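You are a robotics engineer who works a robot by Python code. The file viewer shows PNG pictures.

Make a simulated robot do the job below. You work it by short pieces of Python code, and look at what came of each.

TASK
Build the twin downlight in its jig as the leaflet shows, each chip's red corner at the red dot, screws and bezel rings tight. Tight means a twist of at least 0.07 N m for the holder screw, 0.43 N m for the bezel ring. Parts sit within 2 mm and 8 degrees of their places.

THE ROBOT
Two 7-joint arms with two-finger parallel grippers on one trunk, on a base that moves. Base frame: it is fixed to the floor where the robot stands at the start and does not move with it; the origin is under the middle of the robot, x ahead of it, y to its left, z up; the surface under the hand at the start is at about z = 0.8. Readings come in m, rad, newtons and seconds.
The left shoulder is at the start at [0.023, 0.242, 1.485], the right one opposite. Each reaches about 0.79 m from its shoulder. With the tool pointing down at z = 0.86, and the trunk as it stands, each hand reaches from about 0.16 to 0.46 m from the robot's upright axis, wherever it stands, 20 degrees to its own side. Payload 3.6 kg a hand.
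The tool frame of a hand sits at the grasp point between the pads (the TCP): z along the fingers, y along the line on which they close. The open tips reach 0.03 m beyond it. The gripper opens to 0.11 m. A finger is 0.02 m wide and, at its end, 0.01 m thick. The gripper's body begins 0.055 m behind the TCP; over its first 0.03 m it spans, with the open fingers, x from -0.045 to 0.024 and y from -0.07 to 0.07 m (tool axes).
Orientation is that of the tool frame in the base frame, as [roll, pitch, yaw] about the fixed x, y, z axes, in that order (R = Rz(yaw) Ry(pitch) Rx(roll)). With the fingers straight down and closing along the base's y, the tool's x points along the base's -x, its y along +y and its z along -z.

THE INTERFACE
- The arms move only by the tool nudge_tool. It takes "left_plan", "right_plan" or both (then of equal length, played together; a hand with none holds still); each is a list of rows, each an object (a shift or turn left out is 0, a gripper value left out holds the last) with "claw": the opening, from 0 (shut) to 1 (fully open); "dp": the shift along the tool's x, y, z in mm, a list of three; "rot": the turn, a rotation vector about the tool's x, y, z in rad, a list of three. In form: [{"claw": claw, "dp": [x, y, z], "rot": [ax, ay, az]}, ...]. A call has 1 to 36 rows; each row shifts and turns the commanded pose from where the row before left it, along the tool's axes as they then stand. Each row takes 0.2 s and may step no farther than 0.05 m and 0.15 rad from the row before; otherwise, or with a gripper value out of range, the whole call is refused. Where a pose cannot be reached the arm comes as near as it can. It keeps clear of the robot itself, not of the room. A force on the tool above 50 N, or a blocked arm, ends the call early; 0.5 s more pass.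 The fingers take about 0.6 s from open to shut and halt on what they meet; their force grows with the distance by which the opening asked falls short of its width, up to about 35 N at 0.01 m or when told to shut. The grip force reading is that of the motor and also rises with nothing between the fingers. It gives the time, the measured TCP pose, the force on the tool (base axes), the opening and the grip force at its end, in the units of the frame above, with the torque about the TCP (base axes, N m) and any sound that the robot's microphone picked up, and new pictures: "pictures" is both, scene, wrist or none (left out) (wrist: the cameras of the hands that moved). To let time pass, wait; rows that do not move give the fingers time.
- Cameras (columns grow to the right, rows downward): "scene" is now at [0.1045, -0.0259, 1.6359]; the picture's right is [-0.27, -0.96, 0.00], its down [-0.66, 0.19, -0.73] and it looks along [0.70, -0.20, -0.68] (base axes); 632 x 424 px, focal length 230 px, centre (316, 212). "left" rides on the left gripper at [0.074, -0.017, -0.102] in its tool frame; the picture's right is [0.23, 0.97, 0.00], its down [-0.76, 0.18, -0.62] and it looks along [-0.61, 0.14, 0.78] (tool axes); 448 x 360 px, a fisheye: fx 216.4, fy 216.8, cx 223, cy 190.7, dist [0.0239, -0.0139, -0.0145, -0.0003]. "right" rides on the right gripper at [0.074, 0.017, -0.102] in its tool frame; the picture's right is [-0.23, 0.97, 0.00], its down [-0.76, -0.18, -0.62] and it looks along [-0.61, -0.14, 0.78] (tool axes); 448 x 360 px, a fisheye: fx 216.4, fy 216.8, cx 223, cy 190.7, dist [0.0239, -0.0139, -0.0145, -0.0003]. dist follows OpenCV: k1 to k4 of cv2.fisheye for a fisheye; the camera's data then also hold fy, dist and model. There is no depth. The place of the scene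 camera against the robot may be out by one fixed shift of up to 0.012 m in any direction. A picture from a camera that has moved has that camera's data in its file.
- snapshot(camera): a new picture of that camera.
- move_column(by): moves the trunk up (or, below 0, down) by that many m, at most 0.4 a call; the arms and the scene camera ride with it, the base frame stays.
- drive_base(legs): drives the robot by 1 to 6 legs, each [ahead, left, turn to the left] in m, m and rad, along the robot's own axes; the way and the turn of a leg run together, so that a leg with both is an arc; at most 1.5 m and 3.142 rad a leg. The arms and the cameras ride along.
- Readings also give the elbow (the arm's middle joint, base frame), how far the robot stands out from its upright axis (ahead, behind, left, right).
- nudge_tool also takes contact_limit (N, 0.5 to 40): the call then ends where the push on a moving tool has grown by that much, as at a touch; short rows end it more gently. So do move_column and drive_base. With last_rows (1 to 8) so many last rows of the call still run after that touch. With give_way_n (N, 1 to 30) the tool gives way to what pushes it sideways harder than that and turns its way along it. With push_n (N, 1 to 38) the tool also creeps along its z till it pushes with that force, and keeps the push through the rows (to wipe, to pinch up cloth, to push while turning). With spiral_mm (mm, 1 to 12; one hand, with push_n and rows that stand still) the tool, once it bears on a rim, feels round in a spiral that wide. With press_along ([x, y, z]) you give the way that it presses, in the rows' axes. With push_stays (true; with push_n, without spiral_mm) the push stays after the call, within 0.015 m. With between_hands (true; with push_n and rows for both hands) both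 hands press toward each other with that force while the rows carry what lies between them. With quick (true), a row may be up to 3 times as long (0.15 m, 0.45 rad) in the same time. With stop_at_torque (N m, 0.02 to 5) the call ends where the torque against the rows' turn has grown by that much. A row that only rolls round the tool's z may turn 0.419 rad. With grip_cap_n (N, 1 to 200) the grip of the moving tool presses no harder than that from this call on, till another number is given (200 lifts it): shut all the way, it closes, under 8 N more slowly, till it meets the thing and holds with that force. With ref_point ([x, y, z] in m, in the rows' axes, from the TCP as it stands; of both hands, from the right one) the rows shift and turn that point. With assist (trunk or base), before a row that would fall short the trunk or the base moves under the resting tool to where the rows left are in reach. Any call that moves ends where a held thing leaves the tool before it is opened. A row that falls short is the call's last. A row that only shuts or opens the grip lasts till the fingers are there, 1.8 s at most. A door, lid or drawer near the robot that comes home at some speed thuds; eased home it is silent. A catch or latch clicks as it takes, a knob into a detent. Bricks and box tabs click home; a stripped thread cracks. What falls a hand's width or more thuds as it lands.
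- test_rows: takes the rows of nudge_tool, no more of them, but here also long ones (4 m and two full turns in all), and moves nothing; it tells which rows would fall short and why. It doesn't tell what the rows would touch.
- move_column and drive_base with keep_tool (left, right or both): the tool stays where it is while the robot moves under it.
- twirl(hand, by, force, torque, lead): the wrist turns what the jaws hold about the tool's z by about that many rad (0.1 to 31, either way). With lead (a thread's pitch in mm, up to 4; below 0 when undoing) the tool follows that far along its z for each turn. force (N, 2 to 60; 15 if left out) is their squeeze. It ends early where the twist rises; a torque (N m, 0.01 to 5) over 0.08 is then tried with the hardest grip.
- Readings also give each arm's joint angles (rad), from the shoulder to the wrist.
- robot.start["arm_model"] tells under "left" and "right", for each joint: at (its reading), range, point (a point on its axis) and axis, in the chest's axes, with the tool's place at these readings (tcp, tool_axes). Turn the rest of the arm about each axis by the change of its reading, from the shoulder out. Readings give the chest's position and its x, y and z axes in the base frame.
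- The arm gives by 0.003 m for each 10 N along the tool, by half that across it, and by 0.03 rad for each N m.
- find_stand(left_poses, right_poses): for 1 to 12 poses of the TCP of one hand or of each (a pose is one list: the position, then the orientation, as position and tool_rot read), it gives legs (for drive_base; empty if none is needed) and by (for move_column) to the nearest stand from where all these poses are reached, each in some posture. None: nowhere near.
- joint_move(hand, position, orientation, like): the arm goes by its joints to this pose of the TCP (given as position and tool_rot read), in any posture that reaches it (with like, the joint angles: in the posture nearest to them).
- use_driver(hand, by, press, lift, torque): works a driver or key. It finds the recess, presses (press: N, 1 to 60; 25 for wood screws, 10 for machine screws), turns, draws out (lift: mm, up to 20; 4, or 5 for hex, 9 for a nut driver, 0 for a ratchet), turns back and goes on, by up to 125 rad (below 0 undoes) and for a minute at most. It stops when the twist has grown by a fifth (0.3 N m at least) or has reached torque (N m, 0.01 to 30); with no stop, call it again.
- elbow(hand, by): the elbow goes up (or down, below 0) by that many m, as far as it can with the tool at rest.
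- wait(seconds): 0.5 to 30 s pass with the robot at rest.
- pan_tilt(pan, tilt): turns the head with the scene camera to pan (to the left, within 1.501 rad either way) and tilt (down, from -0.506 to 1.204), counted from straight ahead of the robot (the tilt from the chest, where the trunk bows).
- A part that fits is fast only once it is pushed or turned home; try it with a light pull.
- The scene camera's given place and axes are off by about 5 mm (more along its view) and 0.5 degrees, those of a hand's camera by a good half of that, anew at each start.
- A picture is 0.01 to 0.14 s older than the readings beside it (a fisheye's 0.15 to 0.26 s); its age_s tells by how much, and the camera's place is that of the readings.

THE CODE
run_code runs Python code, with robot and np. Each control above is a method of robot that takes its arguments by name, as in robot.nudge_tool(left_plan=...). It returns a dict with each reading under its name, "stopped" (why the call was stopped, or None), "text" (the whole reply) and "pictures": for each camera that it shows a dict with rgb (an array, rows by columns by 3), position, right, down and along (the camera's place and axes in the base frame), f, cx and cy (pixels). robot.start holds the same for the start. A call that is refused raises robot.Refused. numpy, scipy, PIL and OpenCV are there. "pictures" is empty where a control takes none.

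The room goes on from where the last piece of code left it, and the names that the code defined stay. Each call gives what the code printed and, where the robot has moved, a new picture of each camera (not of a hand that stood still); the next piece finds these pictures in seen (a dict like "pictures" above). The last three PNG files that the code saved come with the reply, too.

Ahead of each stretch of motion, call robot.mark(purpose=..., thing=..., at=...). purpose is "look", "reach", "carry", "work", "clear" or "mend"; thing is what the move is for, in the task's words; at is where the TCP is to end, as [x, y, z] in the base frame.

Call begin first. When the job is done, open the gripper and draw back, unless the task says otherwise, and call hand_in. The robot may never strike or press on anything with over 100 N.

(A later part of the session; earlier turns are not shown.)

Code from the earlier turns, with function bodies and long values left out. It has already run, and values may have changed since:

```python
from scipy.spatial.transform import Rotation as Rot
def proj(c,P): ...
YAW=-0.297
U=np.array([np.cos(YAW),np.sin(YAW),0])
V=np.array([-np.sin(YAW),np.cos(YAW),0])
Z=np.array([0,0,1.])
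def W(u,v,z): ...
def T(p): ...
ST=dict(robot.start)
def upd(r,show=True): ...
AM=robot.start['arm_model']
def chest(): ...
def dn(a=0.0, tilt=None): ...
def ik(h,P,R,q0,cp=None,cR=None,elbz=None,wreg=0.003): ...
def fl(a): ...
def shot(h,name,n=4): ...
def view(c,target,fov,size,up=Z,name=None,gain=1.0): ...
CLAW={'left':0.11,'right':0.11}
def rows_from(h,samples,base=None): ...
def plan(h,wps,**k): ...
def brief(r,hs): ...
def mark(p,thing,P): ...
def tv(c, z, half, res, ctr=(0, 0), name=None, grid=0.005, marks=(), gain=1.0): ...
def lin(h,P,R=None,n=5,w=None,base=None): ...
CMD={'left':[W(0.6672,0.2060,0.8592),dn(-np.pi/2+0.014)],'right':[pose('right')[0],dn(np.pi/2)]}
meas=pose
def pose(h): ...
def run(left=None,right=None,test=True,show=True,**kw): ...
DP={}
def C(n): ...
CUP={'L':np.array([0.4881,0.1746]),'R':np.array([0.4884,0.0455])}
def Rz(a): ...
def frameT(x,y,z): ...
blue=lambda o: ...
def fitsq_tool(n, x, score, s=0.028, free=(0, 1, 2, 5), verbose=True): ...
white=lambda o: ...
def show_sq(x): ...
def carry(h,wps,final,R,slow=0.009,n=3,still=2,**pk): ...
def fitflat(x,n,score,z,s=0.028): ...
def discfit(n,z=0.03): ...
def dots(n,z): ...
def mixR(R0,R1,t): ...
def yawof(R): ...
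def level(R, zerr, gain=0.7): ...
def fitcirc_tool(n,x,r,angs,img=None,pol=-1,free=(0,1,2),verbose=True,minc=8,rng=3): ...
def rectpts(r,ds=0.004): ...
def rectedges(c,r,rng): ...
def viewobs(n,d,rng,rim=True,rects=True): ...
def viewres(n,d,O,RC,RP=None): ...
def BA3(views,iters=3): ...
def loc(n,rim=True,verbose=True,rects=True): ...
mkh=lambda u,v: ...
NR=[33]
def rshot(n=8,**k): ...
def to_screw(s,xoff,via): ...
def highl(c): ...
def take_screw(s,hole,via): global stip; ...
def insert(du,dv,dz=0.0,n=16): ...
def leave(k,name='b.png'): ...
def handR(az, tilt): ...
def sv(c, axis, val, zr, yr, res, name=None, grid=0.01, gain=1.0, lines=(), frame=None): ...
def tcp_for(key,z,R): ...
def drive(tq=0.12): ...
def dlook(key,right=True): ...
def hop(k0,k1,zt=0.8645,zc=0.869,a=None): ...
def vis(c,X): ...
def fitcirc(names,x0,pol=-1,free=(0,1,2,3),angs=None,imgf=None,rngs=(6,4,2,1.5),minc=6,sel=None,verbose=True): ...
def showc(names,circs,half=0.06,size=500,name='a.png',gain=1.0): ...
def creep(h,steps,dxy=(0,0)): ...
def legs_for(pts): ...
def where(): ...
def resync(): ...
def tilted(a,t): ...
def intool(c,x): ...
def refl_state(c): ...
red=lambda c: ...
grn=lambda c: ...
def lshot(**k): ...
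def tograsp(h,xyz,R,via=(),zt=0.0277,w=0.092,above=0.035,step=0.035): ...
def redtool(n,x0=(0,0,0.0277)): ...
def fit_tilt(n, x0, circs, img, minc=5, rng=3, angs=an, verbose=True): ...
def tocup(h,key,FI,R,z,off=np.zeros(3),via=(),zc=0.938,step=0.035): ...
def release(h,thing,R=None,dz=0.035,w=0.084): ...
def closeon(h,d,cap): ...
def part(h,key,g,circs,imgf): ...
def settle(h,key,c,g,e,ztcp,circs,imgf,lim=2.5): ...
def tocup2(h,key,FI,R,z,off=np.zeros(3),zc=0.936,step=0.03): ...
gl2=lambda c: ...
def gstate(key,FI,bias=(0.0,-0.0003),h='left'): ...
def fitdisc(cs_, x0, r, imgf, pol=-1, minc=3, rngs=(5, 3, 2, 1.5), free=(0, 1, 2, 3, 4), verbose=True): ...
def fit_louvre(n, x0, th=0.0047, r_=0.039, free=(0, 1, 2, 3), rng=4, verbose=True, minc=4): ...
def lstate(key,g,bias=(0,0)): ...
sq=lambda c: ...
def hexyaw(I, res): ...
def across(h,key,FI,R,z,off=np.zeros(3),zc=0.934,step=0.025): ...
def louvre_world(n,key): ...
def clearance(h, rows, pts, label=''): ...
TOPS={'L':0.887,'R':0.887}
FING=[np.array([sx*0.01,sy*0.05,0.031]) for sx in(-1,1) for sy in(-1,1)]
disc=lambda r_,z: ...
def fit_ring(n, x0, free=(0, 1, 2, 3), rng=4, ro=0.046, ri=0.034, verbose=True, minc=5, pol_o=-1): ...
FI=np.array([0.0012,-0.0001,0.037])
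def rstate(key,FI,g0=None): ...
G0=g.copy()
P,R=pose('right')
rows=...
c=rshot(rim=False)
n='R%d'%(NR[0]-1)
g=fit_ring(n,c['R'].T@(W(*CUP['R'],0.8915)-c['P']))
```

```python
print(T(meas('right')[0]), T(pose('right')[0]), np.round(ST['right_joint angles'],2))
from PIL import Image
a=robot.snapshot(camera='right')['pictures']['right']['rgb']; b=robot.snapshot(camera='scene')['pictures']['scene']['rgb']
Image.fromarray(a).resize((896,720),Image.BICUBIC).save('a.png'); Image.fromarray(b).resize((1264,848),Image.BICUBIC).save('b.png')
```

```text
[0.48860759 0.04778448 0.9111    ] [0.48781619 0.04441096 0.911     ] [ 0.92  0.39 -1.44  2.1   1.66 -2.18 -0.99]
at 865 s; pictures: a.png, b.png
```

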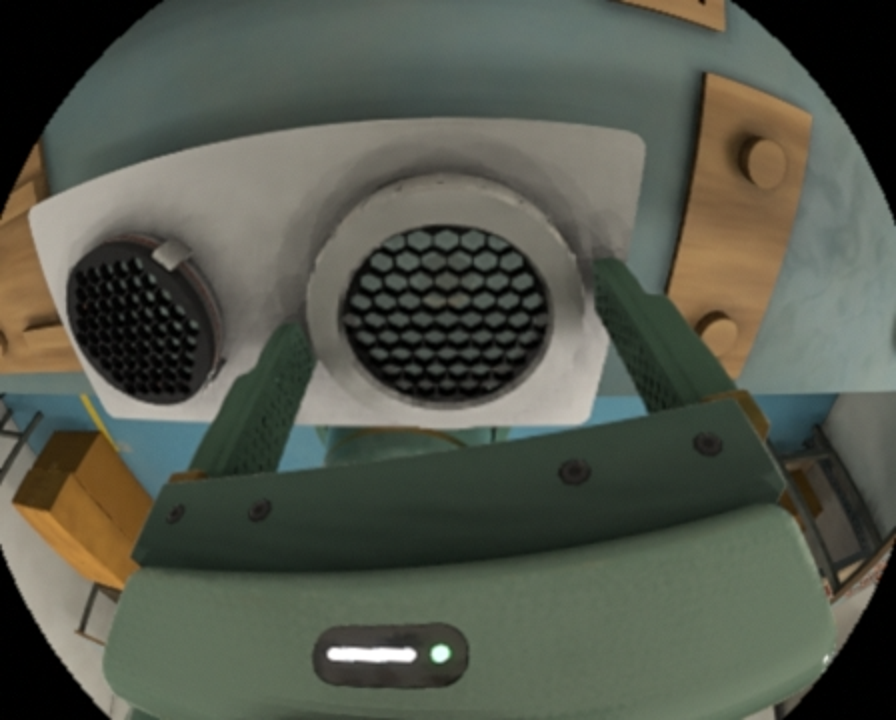

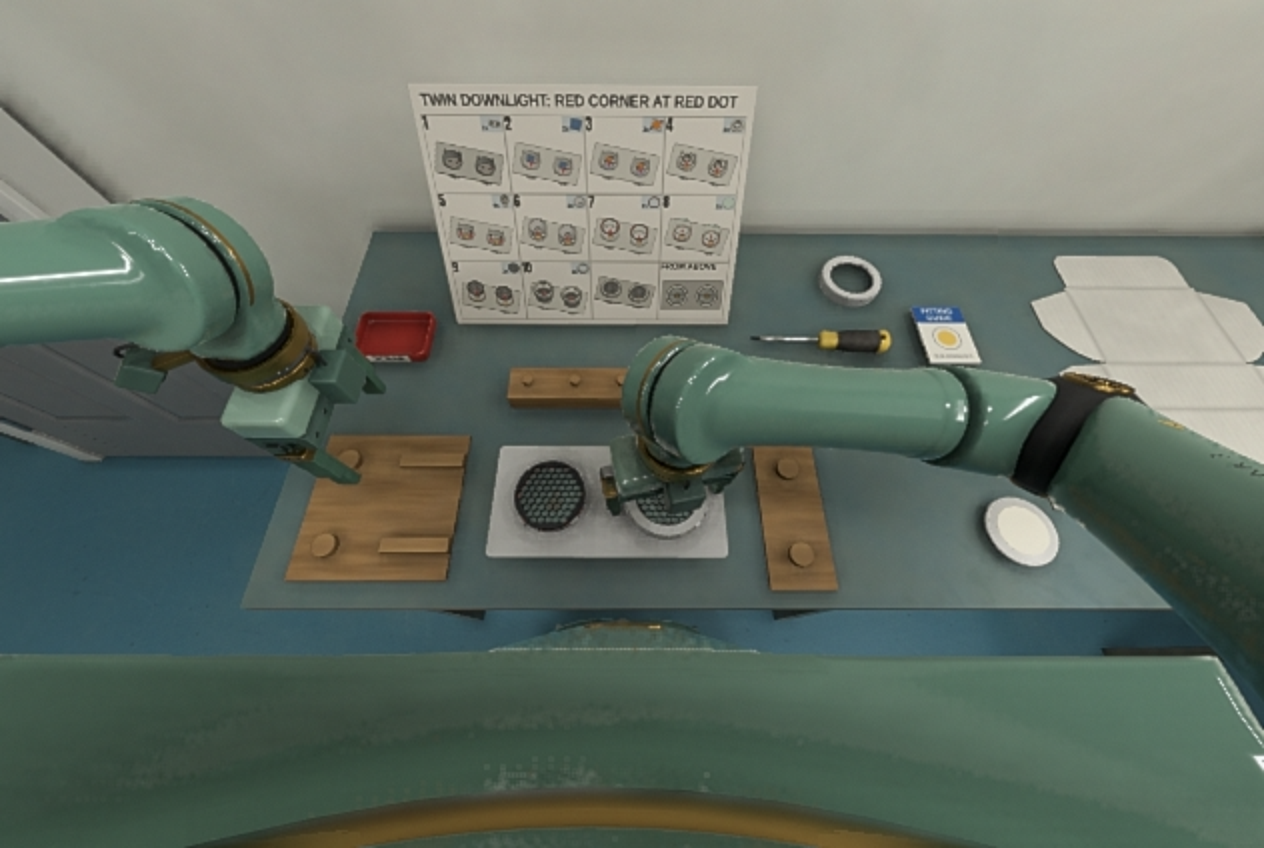

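```python
P,R=pose('right')
mark('work','bezel ring',P-Z*0.003)
r=robot.twirl(hand='right',by=20,force=15,torque=0.6,lead=1.5)
print(r['text'])
upd(r,False); resync()
c=rshot(rim=False)
n='R%d'%(NR[0]-1)
Image.fromarray(c['rgb']).resize((896,720),Image.BICUBIC).save('a.png')
```

```text
time: 879.1
left_position: [0.6137, 0.1881, 0.9805]
left_tool_rot: [-3.141, -0.002, 1.273]
left_contact_force: [0.1, -0.7, 0.8]
left_mean force: [-0.34, -0.25, -0.04]
left_wrist_torque: [0.01, 0.01, 0.01]
left_gripper_width: 0.09
left_grip_force: 0.0
left_joint angles: [1.543, 1.154, -1.813, 2.307, 1.782, -1.614, 0.098]
left_elbow: [0.5617, 0.4617, 1.2429]
right_position: [0.4799, -0.0984, 0.9101]
right_tool_rot: [-3.139, 0.0, 3.069]
right_contact_force: [0.1, -0.5, 1.0]
right_mean force: [-0.03, -0.18, 0.15]
right_wrist_torque: [-0.02, 0.01, 0.02]
right_gripper_width: 0.1099
right_grip_force: 0.0
right_joint angles: [1.131, 0.389, -1.656, 2.105, 1.634, -1.93, 2.135]
right_elbow: [0.4178, -0.3783, 1.1137]
trunk travel left (down, up): [-0.38, 0.383]
robot x, y, heading: [0.2172, 0.0274, -0.299]
stands out: [0.391, 0.319, 0.581, 0.39]
chest position: [0.25, 0.02, 1.2664]
chest axes: [[0.9526, -0.2919, -0.0855], [0.2929, 0.9561, -0.0001], [0.0818, -0.0249, 0.9963]]
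head pan, tilt: [0.0, 1.1]
fingers rolled: 2.967
strokes: 3
stopped: the twist at the wrist rose to the torque asked for
R98 true TCP [0.4884 0.0459 0.9098] +- [0.08 0.13 0.09] corr [ 0.7 -0.5 -0.3 -1.2  3.1 -1. ] zaxis [-0.0025 -0.0037 -1.    ] a 0.2234 {'jig': 92, 'block': 5, 'rack': 0, 'lboard': 116} res 0.17
at 879 s; pictures: scene, right, a.png
```

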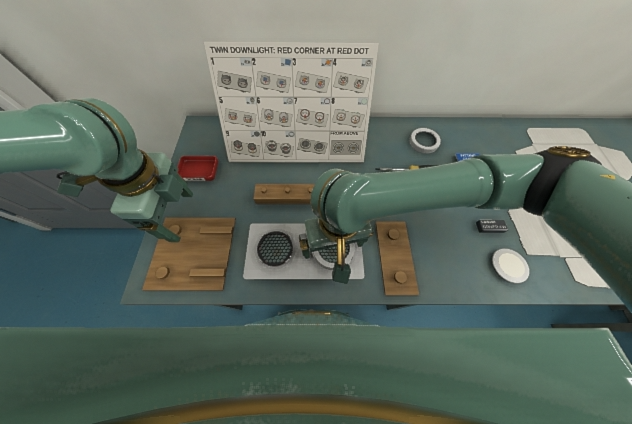

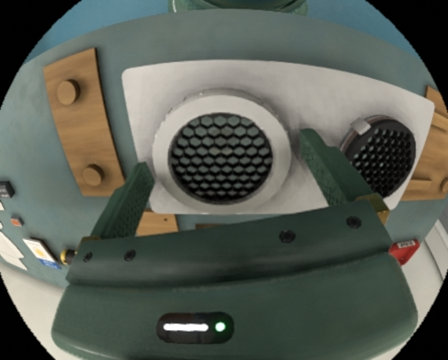

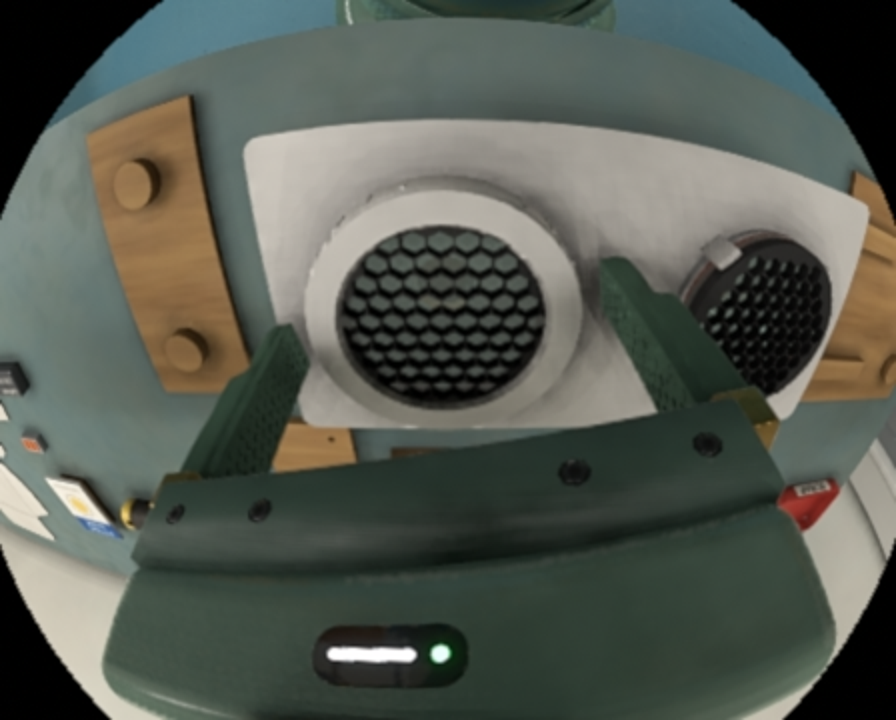

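```python
for n in ['R97','R98']:
    c=C(n)
    ax=c['R'].T@(W(*CUP['R'],0.890)-c['P'])
    for free in[(0,1,2),(0,1,2,3)]:
        x=fit_ring(n,list(ax),free=free,ri=0.035)
        print('   world',np.round(T(c['P']+c['R']@x[:3]),4))
c=C('R98')
x=fit_ring('R98',list(c['R'].T@(W(*CUP['R'],0.890)-c['P'])),free=(0,1,2),ri=0.035)
tv(c,x[2],0.06,0.00014,name='a.png',grid=0,marks=[(x[0],x[1],0.046),(x[0],x[1],0.035)],gain=1.1)
tv(c,x[2],0.06,0.00014,name='b.png',grid=0,gain=1.1)
```

```text
R97 ring top in tool mm [ 0.6   1.05 17.8 ] tilt 0.000 n [17, 39] res 0.49
   world [0.4893 0.0454 0.8926]
R97 ring top in tool mm [ 0.59  1.05 17.81] tilt -0.002 n [17, 39] res 0.51
   world [0.4893 0.0454 0.8926]
R98 ring top in tool mm [ 0.33 -0.31 18.84] tilt 0.000 n [34, 39] res 0.32
   world [0.4881 0.0454 0.8909]
R98 ring top in tool mm [ 0.12 -0.51 19.06] tilt -0.024 n [35, 39] res 0.38
   world [0.4883 0.0453 0.8907]
R98 ring top in tool mm [ 0.33 -0.31 18.84] tilt 0.000 n [34, 39] res 0.32
at 879 s; pictures: a.png, b.png
```

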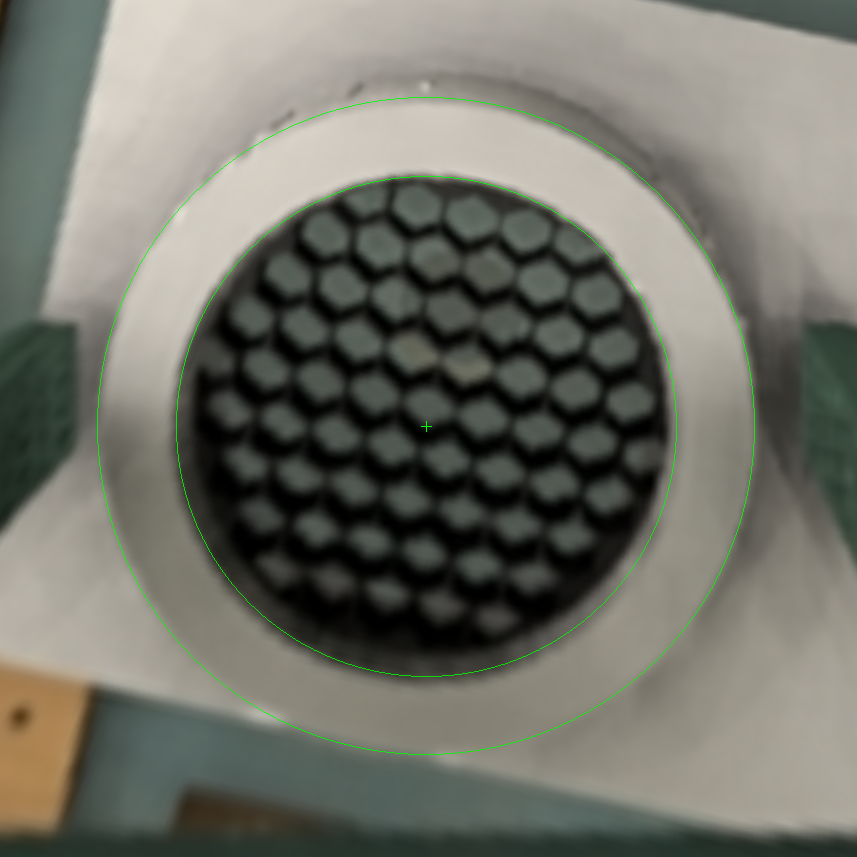

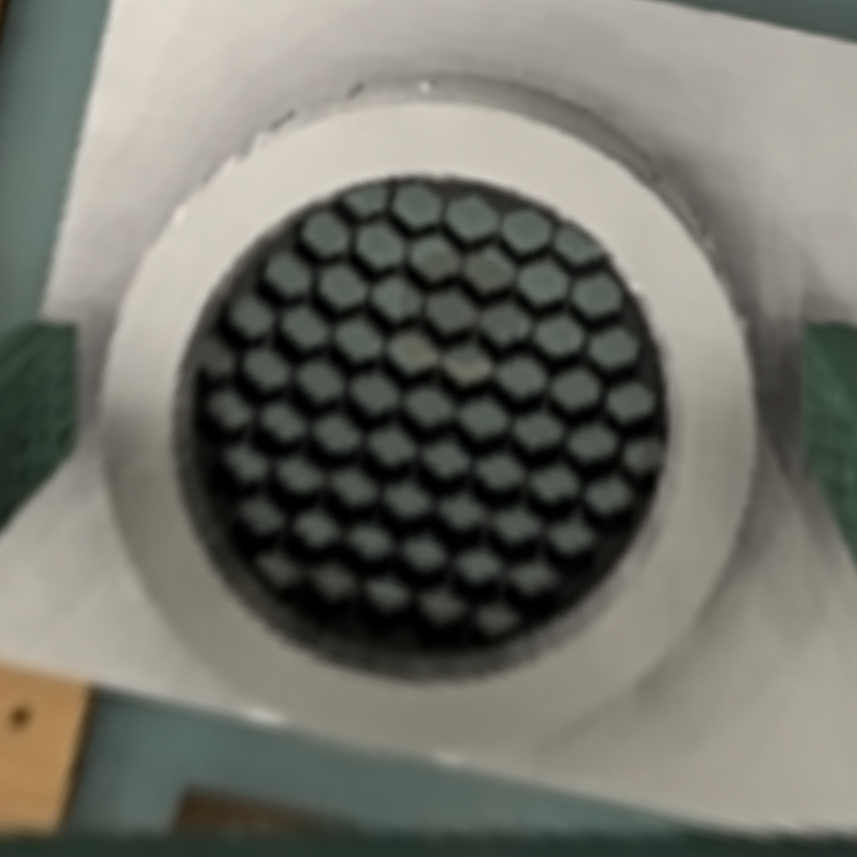

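```python
cl=shot('left','Lq1',12)
Image.fromarray(cl['rgb']).resize((896,720),Image.BICUBIC).save('a.png')
c=C('R98')
uv=proj(c,W(*CUP['R'],0.885)[None])[0]
im=np.clip(c.get('f32',c['rgb'])*1.2,0,255).astype(np.uint8)
x0,y0=int(uv[0])-85,int(uv[1])-80
Image.fromarray(im[y0:y0+150,x0:x0+170]).resize((170*6,150*6),Image.BICUBIC).save('b.png')
```

```text
at 879 s; pictures: a.png, b.png
```

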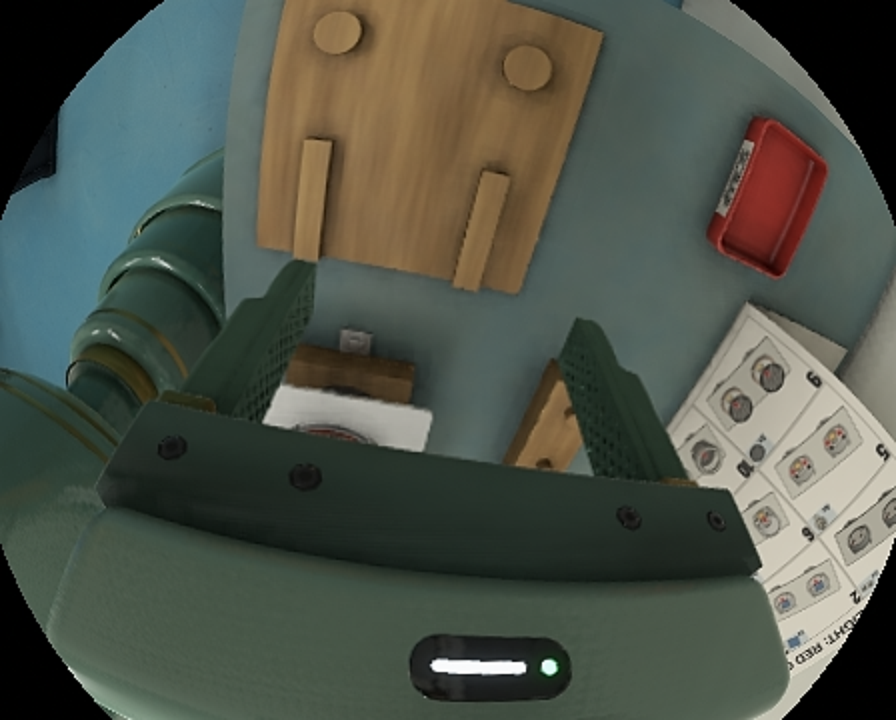

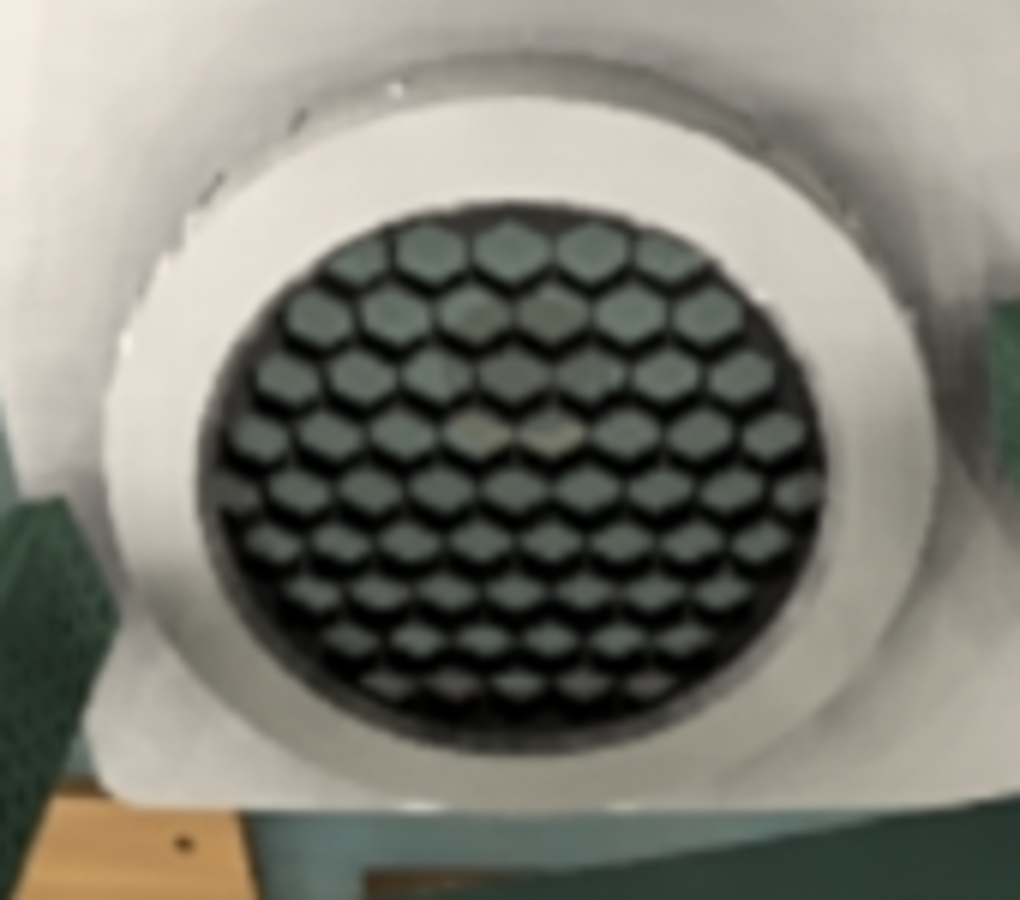

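```python
TOPS['R']=0.892
print(FING, G0)
am=robot.start['arm_model']['right']
print(am)
where()
def eul(R): return list(map(float,Rot.from_matrix(R).as_euler('xyz')))
for a in [np.pi/2,0,-np.pi/2,np.pi]:
    ps=[fl(W(0.8785,-0.2715,0.836))+eul(dn(a)), fl(W(0.8785,-0.2715,0.90))+eul(dn(a)), fl(W(*CUP['L'],0.91))+eul(dn(a))]
    r=robot.find_stand(right_poses=ps); print(a,r['text'])
```

```text
[array([-0.01 , -0.05 ,  0.031]), array([-0.01 ,  0.05 ,  0.031]), array([ 0.01 , -0.05 ,  0.031]), array([0.01 , 0.05 , 0.031])] [ 0.0014569  -0.00010611  0.01883431 -0.00555264]
{'at': [0.88959, 0.03473, 1.29765, 1.4481, 1.56259, 2.13367, 1.07826], 'range': [[-1.15192, 2.96706], [-0.40143, 2.56563], [-2.56563, 2.56563], [0.03491, 2.51327], [-2.86234, 2.86234], [-2.86234, 2.86234], [-3.00197, 3.00197]], 'point': [[0.0195, -0.1735, 0.0003], [0.0195, -0.2415, 0.0003], [0.0922, -0.2448, -0.0586], [0.266, -0.2804, -0.1893], [0.3099, -0.3664, -0.1943], [0.3564, -0.5543, -0.1645], [0.3569, -0.5543, -0.2195]], 'axis': [[0.0, -1.0, 0.0001], [-0.6294, -0.0001, -0.777], [0.7766, -0.0347, -0.6291], [-0.6134, -0.2696, -0.7423], [0.2378, -0.9594, 0.1519], [0.7668, -0.4096, -0.4943], [0.0075, -0.0002, -1.0]], 'slides': [False, False, False, False, False, False, False], 'tcp': [0.3579, -0.5543, -0.3545], 'tool_axes': [[-1.0, 0.0, -0.0075], [0.0, 1.0, -0.0002], [0.0075, -0.0002, -1.0]]}
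robot [0.2  0.09] hd -0.002 chest [0.233 0.092 1.266] out [0.391, 0.319, 0.581, 0.39]
1.5707963267948966 legs: [[0.075, -0.15, 0.0], [0.0, 0.0, 0.262]]
by: -0.1
0 legs: [[0.075, -0.15, 0.0], [0.0, 0.0, 0.262]]
by: -0.1
-1.5707963267948966 legs: [[0.075, -0.15, 0.0], [0.0, 0.0, 0.524]]
by: -0.1
3.141592653589793 legs: [[0.075, -0.075, 0.0], [0.0, 0.0, 0.262]]
by: -0.1
at 879 s; pictures: scene
```

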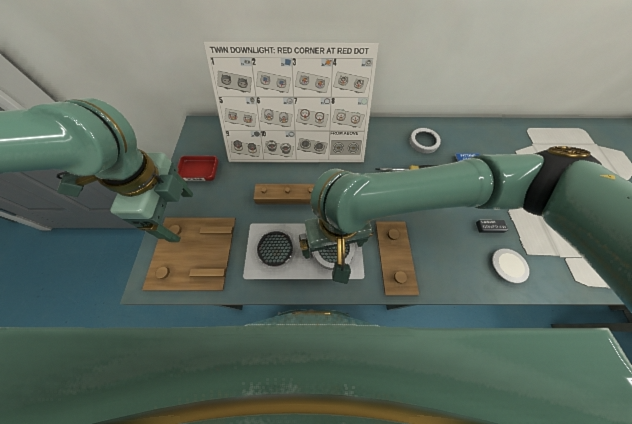

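```python
def chest_at(u,v,hd,dz=0):
    x,y,h=ST['robot x, y, heading']; cp,cR=chest(); Rz=Rot.from_euler('z',hd+YAW-h).as_matrix()
    return W(u,v,0)+Rz@(cp-np.array([x,y,0]))+Z*dz, Rz@cR
q=np.array(ST['right_joint angles'])
for st in [(0.215,0.01,0.5),(0.23,0.0,0.45),(0.24,-0.02,0.4),(0.23,-0.03,0.5)]:
    cp,cR=chest_at(*st); print('stand',st,'shoulder',np.round(T(cp+cR@np.array(AM['right']['point'][1])),3))
    for a in [np.pi/2]:
        qq=q.copy(); qq[6]=1.0
        for (u,v,z) in [(0.70,-0.1,0.95),(0.8785,-0.2715,0.88),(0.8785,-0.2715,0.836),(0.8785,-0.2715,0.86),(0.68,-0.05,0.95),(0.4881,0.1746,0.94),(0.4881,0.1746,0.91)]:
            qq,e,er,el=ik('right',W(u,v,z),dn(a),qq,cp,cR)
            print('  a %.2f'%a,(u,v,z),'err %.4f %.3f'%(e,er),np.round(qq,2),'elb',np.round(el,2))
```

```text
stand (0.215, 0.01, 0.5) shoulder [ 0.376 -0.174  1.265]
  a 1.57 (0.7, -0.1, 0.95) err 0.0000 0.000 [ 1.17  1.24 -1.44  2.08  1.76 -1.63  0.28] elb [ 0.62 -0.37  1.21]
  a 1.57 (0.8785, -0.2715, 0.88) err 0.0001 0.000 [ 1.03  1.14 -1.29  1.06  1.89 -1.4  -0.77] elb [ 0.62 -0.35  1.18]
  a 1.57 (0.8785, -0.2715, 0.836) err 0.0000 0.000 [ 0.97  1.04 -1.3   0.91  1.87 -1.31 -0.87] elb [ 0.63 -0.33  1.16]
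  a 1.57 (0.8785, -0.2715, 0.86) err 0.0000 0.000 [ 1.    1.1  -1.3   1.    1.88 -1.36 -0.81] elb [ 0.62 -0.34  1.17]
  a 1.57 (0.68, -0.05, 0.95) err 0.0001 0.000 [ 1.18  1.09 -1.44  2.09  1.76 -1.71  0.47] elb [ 0.64 -0.33  1.19]
  a 1.57 (0.4881, 0.1746, 0.94) err 0.0000 0.000 [ 1.29  0.21 -1.67  1.93  1.77 -1.87  1.27] elb [ 0.65 -0.07  1.15]
  a 1.57 (0.4881, 0.1746, 0.91) err 0.0000 0.000 [ 1.22  0.21 -1.69  1.88  1.67 -1.83  1.22] elb [ 0.64 -0.07  1.13]
stand (0.23, 0.0, 0.45) shoulder [ 0.382 -0.192  1.265]
  a 1.57 (0.7, -0.1, 0.95) err 0.0000 0.000 [ 1.17  1.14 -1.42  2.08  1.76 -1.69  0.35] elb [ 0.63 -0.37  1.2 ]
  a 1.57 (0.8785, -0.2715, 0.88) err 0.0001 0.000 [ 1.04  1.09 -1.28  1.12  1.84 -1.44 -0.69] elb [ 0.63 -0.37  1.17]
  a 1.57 (0.8785, -0.2715, 0.836) err 0.0000 0.000 [ 0.98  1.   -1.28  0.98  1.81 -1.34 -0.79] elb [ 0.63 -0.35  1.15]
  a 1.57 (0.8785, -0.2715, 0.86) err 0.0000 0.000 [ 1.01  1.05 -1.28  1.06  1.83 -1.39 -0.73] elb [ 0.63 -0.36  1.16]
  a 1.57 (0.68, -0.05, 0.95) err 0.0001 0.000 [ 1.21  0.99 -1.47  2.09  1.76 -1.75  0.53] elb [ 0.65 -0.33  1.18]
  a 1.57 (0.4881, 0.1746, 0.94) err 0.0000 0.000 [ 1.29  0.1  -1.68  1.87  1.77 -1.87  1.26] elb [ 0.65 -0.07  1.15]
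  a 1.57 (0.4881, 0.1746, 0.91) err 0.0000 0.000 [ 1.22  0.1  -1.7   1.82  1.68 -1.83  1.21] elb [ 0.64 -0.07  1.13]
stand (0.24, -0.02, 0.4) shoulder [ 0.382 -0.219  1.265]
  a 1.57 (0.7, -0.1, 0.95) err 0.0000 0.000 [ 1.18  1.   -1.42  2.05  1.77 -1.76  0.42] elb [ 0.64 -0.38  1.18]
  a 1.57 (0.8785, -0.2715, 0.88) err 0.0001 0.000 [ 1.06  1.   -1.26  1.15  1.8  -1.49 -0.61] elb [ 0.63 -0.38  1.16]
  a 1.57 (0.8785, -0.2715, 0.836) err 0.0000 0.000 [ 1.    0.92 -1.27  1.01  1.76 -1.38 -0.71] elb [ 0.63 -0.37  1.14]
  a 1.57 (0.8785, -0.2715, 0.86) err 0.0000 0.000 [ 1.03  0.97 -1.27  1.09  1.78 -1.44 -0.65] elb [ 0.63 -0.38  1.16]
  a 1.57 (0.68, -0.05, 0.95) err 0.0001 0.000 [ 1.25  0.85 -1.51  2.04  1.78 -1.78  0.57] elb [ 0.66 -0.34  1.18]
  a 1.57 (0.4881, 0.1746, 0.94) err 0.0000 0.000 [ 1.29 -0.02 -1.68  1.75  1.78 -1.86  1.22] elb [ 0.64 -0.07  1.15]
  a 1.57 (0.4881, 0.1746, 0.91) err 0.0000 0.000 [ 1.22 -0.02 -1.71  1.7   1.7  -1.82  1.17] elb [ 0.63 -0.08  1.13]
stand (0.23, -0.03, 0.5) shoulder [ 0.391 -0.214  1.265]
  a 1.57 (0.7, -0.1, 0.95) err 0.0000 0.000 [ 1.17  1.12 -1.43  2.09  1.76 -1.7   0.43] elb [ 0.65 -0.38  1.19]
  a 1.57 (0.8785, -0.2715, 0.88) err 0.0001 0.000 [ 1.02  1.14 -1.3   1.2   1.84 -1.42 -0.61] elb [ 0.64 -0.39  1.18]
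  a 1.57 (0.8785, -0.2715, 0.836) err 0.0000 0.000 [ 0.96  1.05 -1.3   1.07  1.8  -1.31 -0.7 ] elb [ 0.64 -0.37  1.16]
  a 1.57 (0.8785, -0.2715, 0.86) err 0.0000 0.000 [ 1.    1.1  -1.3   1.15  1.82 -1.37 -0.65] elb [ 0.64 -0.38  1.17]
  a 1.57 (0.68, -0.05, 0.95) err 0.0001 0.000 [ 1.23  0.97 -1.49  2.08  1.76 -1.75  0.59] elb [ 0.67 -0.34  1.18]
  a 1.57 (0.4881, 0.1746, 0.94) err 0.0000 0.000 [ 1.3   0.07 -1.67  1.78  1.78 -1.85  1.25] elb [ 0.64 -0.07  1.15]
  a 1.57 (0.4881, 0.1746, 0.91) err 0.0000 0.000 [ 1.23  0.07 -1.69  1.73  1.7  -1.81  1.2 ] elb [ 0.64 -0.07  1.13]
at 879 s; pictures: none, as the robot has not moved
```

```python
CLAW['right']=0.11
P,R=pose('right')
mark('clear','bezel ring',P+Z*0.05)
rows=rows_from('right',[(P+Z*s,R,None) for s in(0.006,0.02,0.038,0.05)])
run(right=rows)
Pg=W(0.8785,-0.2715,0.836)
mark('reach','bezel ring',Pg)
legs=legs_for([(0.215,0.01,0.5)]); print(legs)
r=robot.drive_base(legs=legs); upd(r,False); resync(); brief(r,['left','right']); where()
```

```text
t 880.3 stopped: None
  right T [0.4873 0.05   0.9595] a 0.224 zaxis [ 0.003 -0.002 -1.   ] F [0.1 0.4 0.1] M [-0.02 -0.01 -0.03] w 0.1099 g 0.0 
     q [1.297, 0.377, -1.637, 2.203, 1.827, -1.974, 2.253] elb [ 0.54 -0.24  1.15]
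  >> right joints allow a turn about the tool's z of : [0.698, -5.585]
   cmd [0.4877 0.0464 0.9601] meas-cmd mm [-0.4  3.6 -0.6]
[[-0.0048523209547599476, -0.08193962694911129, 0.502]]
t 882.2 stopped: None
  left T [0.3824 0.4067 0.9787] a -1.081 zaxis [-0.002 -0.001 -1.   ] F [ 0.4  0.5 -0.5] M [ 0.02  0.01 -0.01] w 0.09 g 0.1 
     q [1.564, 1.161, -1.806, 2.321, 1.805, -1.63, 0.106] elb [0.15 0.57 1.24]
  right T [0.4891 0.112  0.96  ] a 0.718 zaxis [ 0.002 -0.002 -1.   ] F [0.6 0.3 0.3] M [-0.02  0.02  0.02] w 0.1099 g 0.1 
     q [1.295, 0.375, -1.637, 2.201, 1.827, -1.974, 2.253] elb [ 0.66 -0.12  1.15]
robot [0.215 0.014] hd 0.496 chest [0.247 0.03  1.261] out [0.404, 0.305, 0.582, 0.388]
at 882 s; pictures: scene, right, left
```

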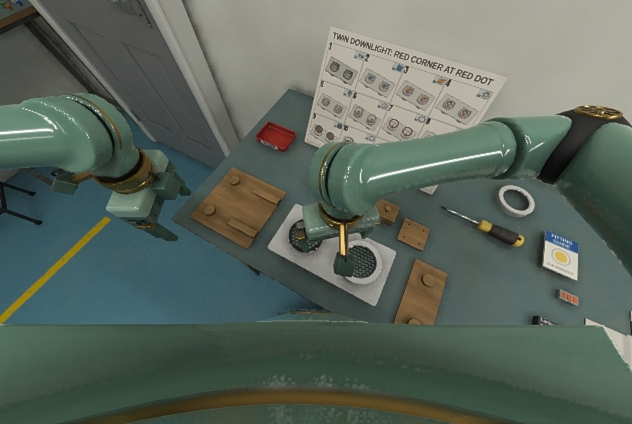

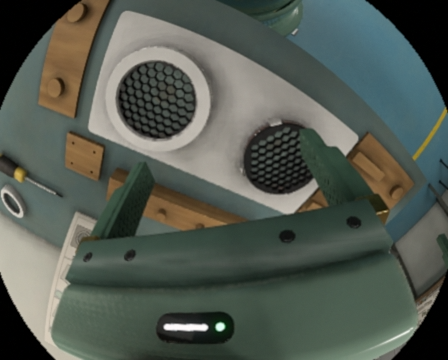

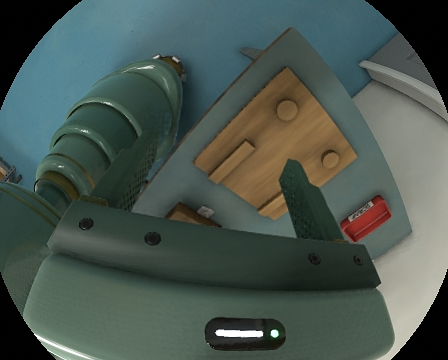

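```python
c=rshot(12,rim=False); n='R%d'%(NR[0]-1)
showc([n],[(*CUP['R'],0.8905,0.046),(*CUP['R'],0.8905,0.035),(*CUP['R'],0.8713,0.047)],half=0.065,size=800,name='a.png',gain=1.1)
I,_=view(c,W(*CUP['R'],0.885),0.75,(800,800),name='b.png',gain=1.1)
print(T(meas('right')[0]))
```

```text
R99 true TCP [0.4886 0.1086 0.9599] +- [0.11 0.2  0.15] corr [-0.5 -3.4 -0.1 -1.4  1.   0.3] zaxis [ 0.0007 -0.0033 -1.    ] a 0.7179 {'jig': 124, 'block': 64, 'rack': 29, 'lboard': 83} res 0.22
[0.48912299 0.11204889 0.96      ]
at 882 s; pictures: a.png, b.png
```

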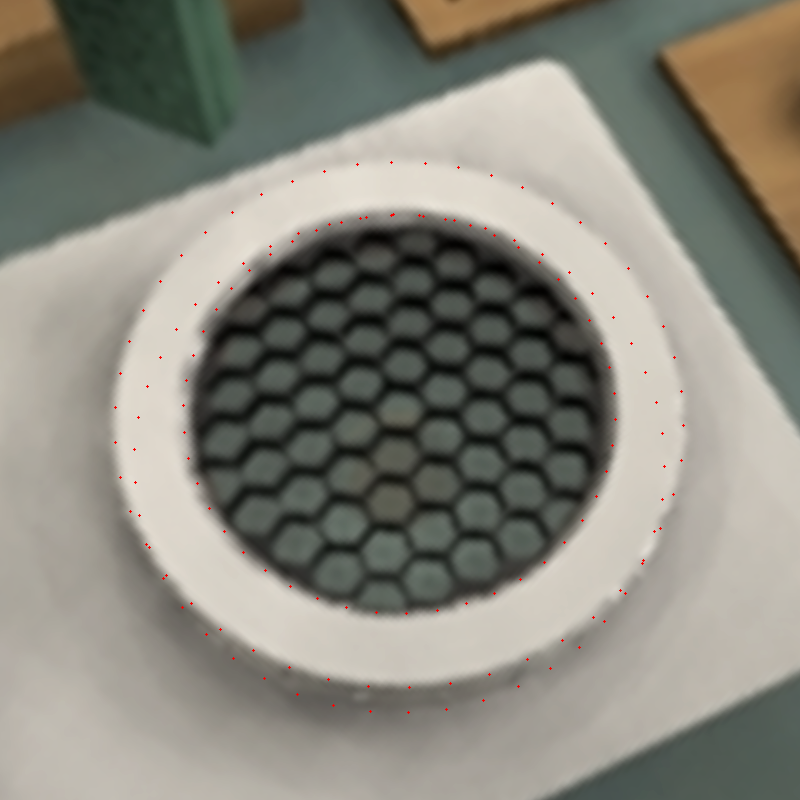

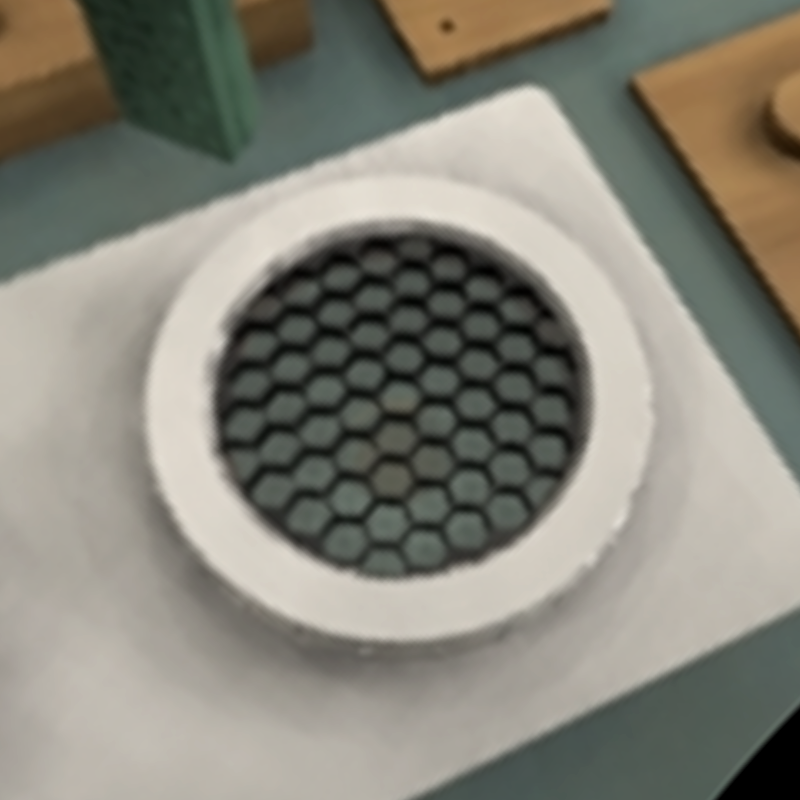

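```python
R2=dn(np.pi/2)
Pg=W(0.8785,-0.2715,0.836)
mark('reach','bezel ring',Pg)
wps=[(W(0.67,-0.14,0.955),dn(1.25),0.11),(W(0.845,-0.26,0.905),R2,0.11),(W(0.8785,-0.2715,0.872),R2,0.11)]
rows=plan('right',wps,step=0.042,rnd=0.9)
b=(W(0.8785,-0.2715,0.872),R2)
rows+=rows_from('right',lin('right',W(0.8785,-0.2715,0.860),R2,2,base=b),base=b)+[{},{}]
clearance('right',rows,FING); print(len(rows))
r=run(right=rows)
nm='R%d'%NR[0]; NR[0]+=1; shot('right',nm,8); DP[nm]=np.zeros(6); c=C(nm)
ax=c['R'].T@(W(0.8785,-0.2715,0.8175)-c['P']); print(ax)
tv(c,ax[2],0.07,0.00016,name='a.png',grid=0,marks=[(ax[0],ax[1],0.046),(ax[0],ax[1],0.035)],gain=1.1)
```

```text
least clearance over the housing (np.float64(0.03460901302867181), array([0.526, 0.015, 0.927]))
19
t 886.0 stopped: None
  right T [ 0.8762 -0.2725  0.8609] a 1.566 zaxis [-0.001  0.002 -1.   ] F [0.  0.3 0.2] M [-0.05 -0.01 -0.04] w 0.1099 g 0.0 
     q [0.99, 1.112, -1.255, 1.035, 1.869, -1.391, -0.784] elb [ 0.62 -0.35  1.16]
  >> left_mean force : [0.44, 0.17, 0.21]
  >> right_mean force : [-0.06, -0.13, -0.14]
  >> right joints allow a turn about the tool's z of : [3.84, -2.094]
   cmd [ 0.8785 -0.2715  0.86  ] meas-cmd mm [-2.3 -1.   0.9]
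[-0.00093005 -0.00230949  0.04340059]
at 886 s; pictures: scene, right, a.png
```

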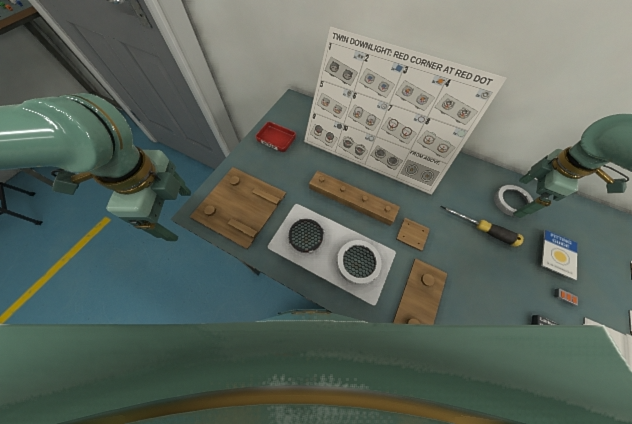

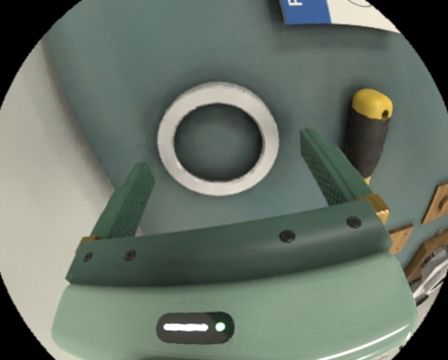

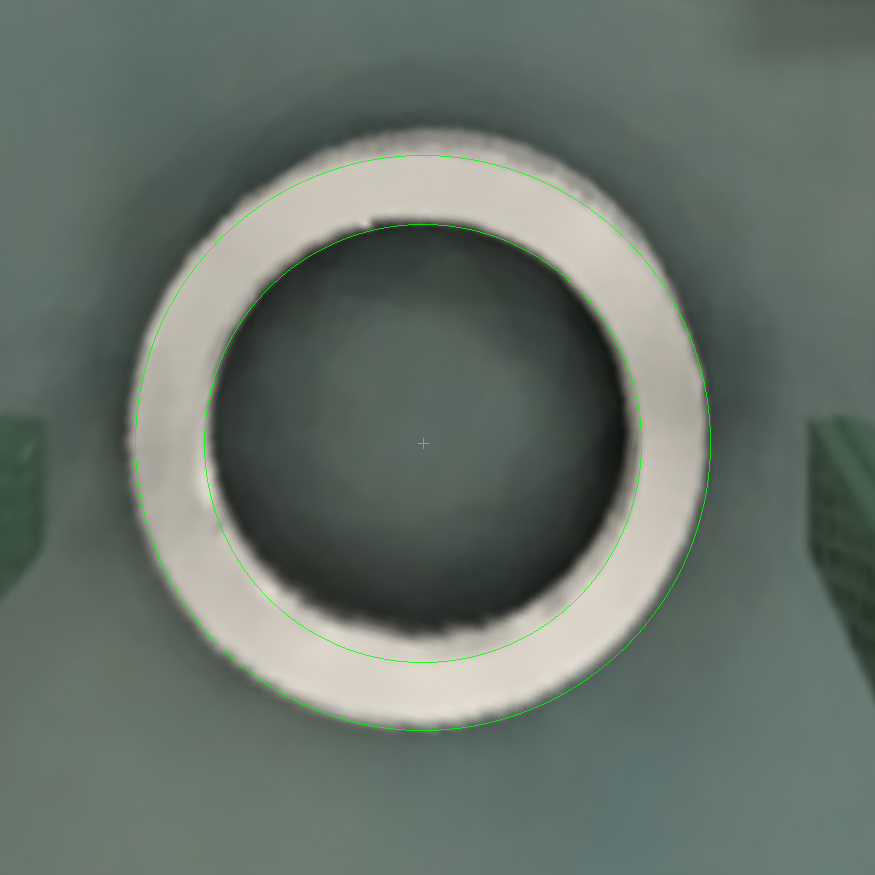

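```python
n='R%d'%(NR[0]-1)
x=fit_ring(n,[-0.0005,-0.003,0.0434],free=(0,1,2),ri=0.035)
x1=fit_ring(n,[-0.0005,-0.003,0.0434],free=(0,1),ri=0.035)
P,R=pose('right')
d=np.array([x1[0],x1[1],0.0434-0.0187]); print(d)
P1=P+R@d
mark('reach','bezel ring',P1)
rows=rows_from('right',[(P+R@np.array([d[0]*0.7,d[1]*0.7,0.008]),R,0.11),(P+R@np.array([d[0],d[1],0.018]),R,0.108),(P1,R,0.104)])+[{},{}]
r=run(right=rows,contact_limit=8)
nm='R%d'%NR[0]; NR[0]+=1; shot('right',nm,8); DP[nm]=np.zeros(6); c=C(nm)
x=fit_ring(nm,[0,0,0.0187],free=(0,1,2),ri=0.035)
x=fit_ring(nm,[0,0,0.0187],free=(0,1),ri=0.035)
tv(c,x[2],0.07,0.00016,name='a.png',grid=0,marks=[(x[0],x[1],0.046),(x[0],x[1],0.035)],gain=1.1)
```

```text
R100 ring top in tool mm [-0.14 -3.37 43.58] tilt 0.000 n [79, 39] res 0.24
R100 ring top in tool mm [-0.05 -3.34 43.4 ] tilt 0.000 n [79, 39] res 0.25
[-0.00005301 -0.00334244  0.0247    ]
t 887.6 stopped: None
  right T [ 0.8805 -0.2738  0.8373] a 1.566 zaxis [-0.001  0.002 -1.   ] F [-0.2 -0.2 -0.7] M [-0.02  0.   -0.01] w 0.1038 g 0.2 
     q [0.963, 1.042, -1.244, 0.916, 1.855, -1.346, -0.857] elb [ 0.63 -0.33  1.15]
  >> left_mean force : [0.0, -0.15, 0.27]
  >> right_mean force : [0.1, 0.16, -0.4]
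  >> right joints allow a turn about the tool's z of : [3.84, -2.094]
   cmd [ 0.8818 -0.2714  0.8353] meas-cmd mm [-1.4 -2.4  2. ]
R101 ring top in tool mm [-0.3   0.58 18.63] tilt 0.000 n [52, 39] res 0.24
R101 ring top in tool mm [-0.33  0.57 18.7 ] tilt 0.000 n [52, 39] res 0.26
at 888 s; pictures: scene, right, a.png
```

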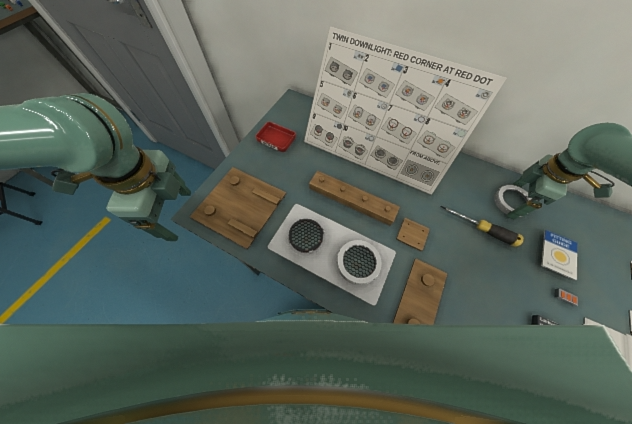

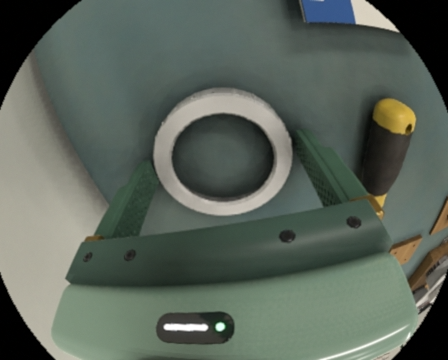

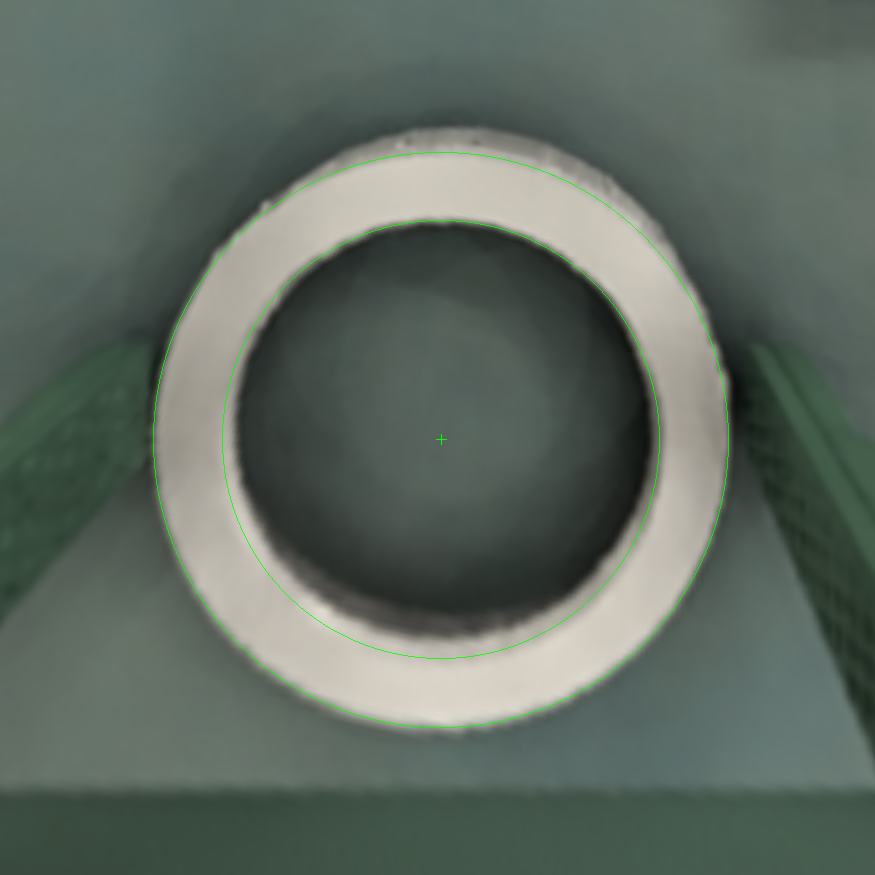

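```python
r=run(right=[{'claw':0.098/0.11},{'claw':0.0},{},{},{}],grip_cap_n=25)
nm='R%d'%NR[0]; NR[0]+=1; shot('right',nm,8); DP[nm]=np.zeros(6); c=C(nm)
x=fit_ring(nm,[0,0,0.0187],free=(0,1,2),ri=0.035)
x=fit_ring(nm,[0,0,0.0187],free=(0,1,2,3),ri=0.035)
G0=fit_ring(nm,[0,0,0.0187],free=(0,1,2),ri=0.035)
tv(c,G0[2],0.07,0.00016,name='a.png',grid=0,marks=[(G0[0],G0[1],0.046),(G0[0],G0[1],0.035)],gain=1.1)
```

```text
t 889.2 stopped: None
  right T [ 0.8807 -0.2743  0.8372] a 1.566 zaxis [-0.003  0.001 -1.   ] F [-1.2  0.7  0. ] M [ 0.01 -0.04 -0.02] w 0.0921 g 23.4 
     q [0.963, 1.04, -1.244, 0.913, 1.857, -1.347, -0.857] elb [ 0.63 -0.33  1.15]
  >> left_mean force : [0.0, 0.18, 0.11]
  >> right_mean force : [0.16, -0.04, 0.13]
  >> right joints allow a turn about the tool's z of : [3.84, -2.094]
   cmd [ 0.8818 -0.2714  0.8353] meas-cmd mm [-1.1 -2.8  1.9]
R102 ring top in tool mm [-0.11  0.05 18.33] tilt 0.000 n [39, 39] res 0.27
R102 ring top in tool mm [-0.24 -0.   18.65] tilt -0.008 n [39, 39] res 0.23
R102 ring top in tool mm [-0.11  0.05 18.33] tilt 0.000 n [39, 39] res 0.27
at 889 s; pictures: scene, right, a.png
```

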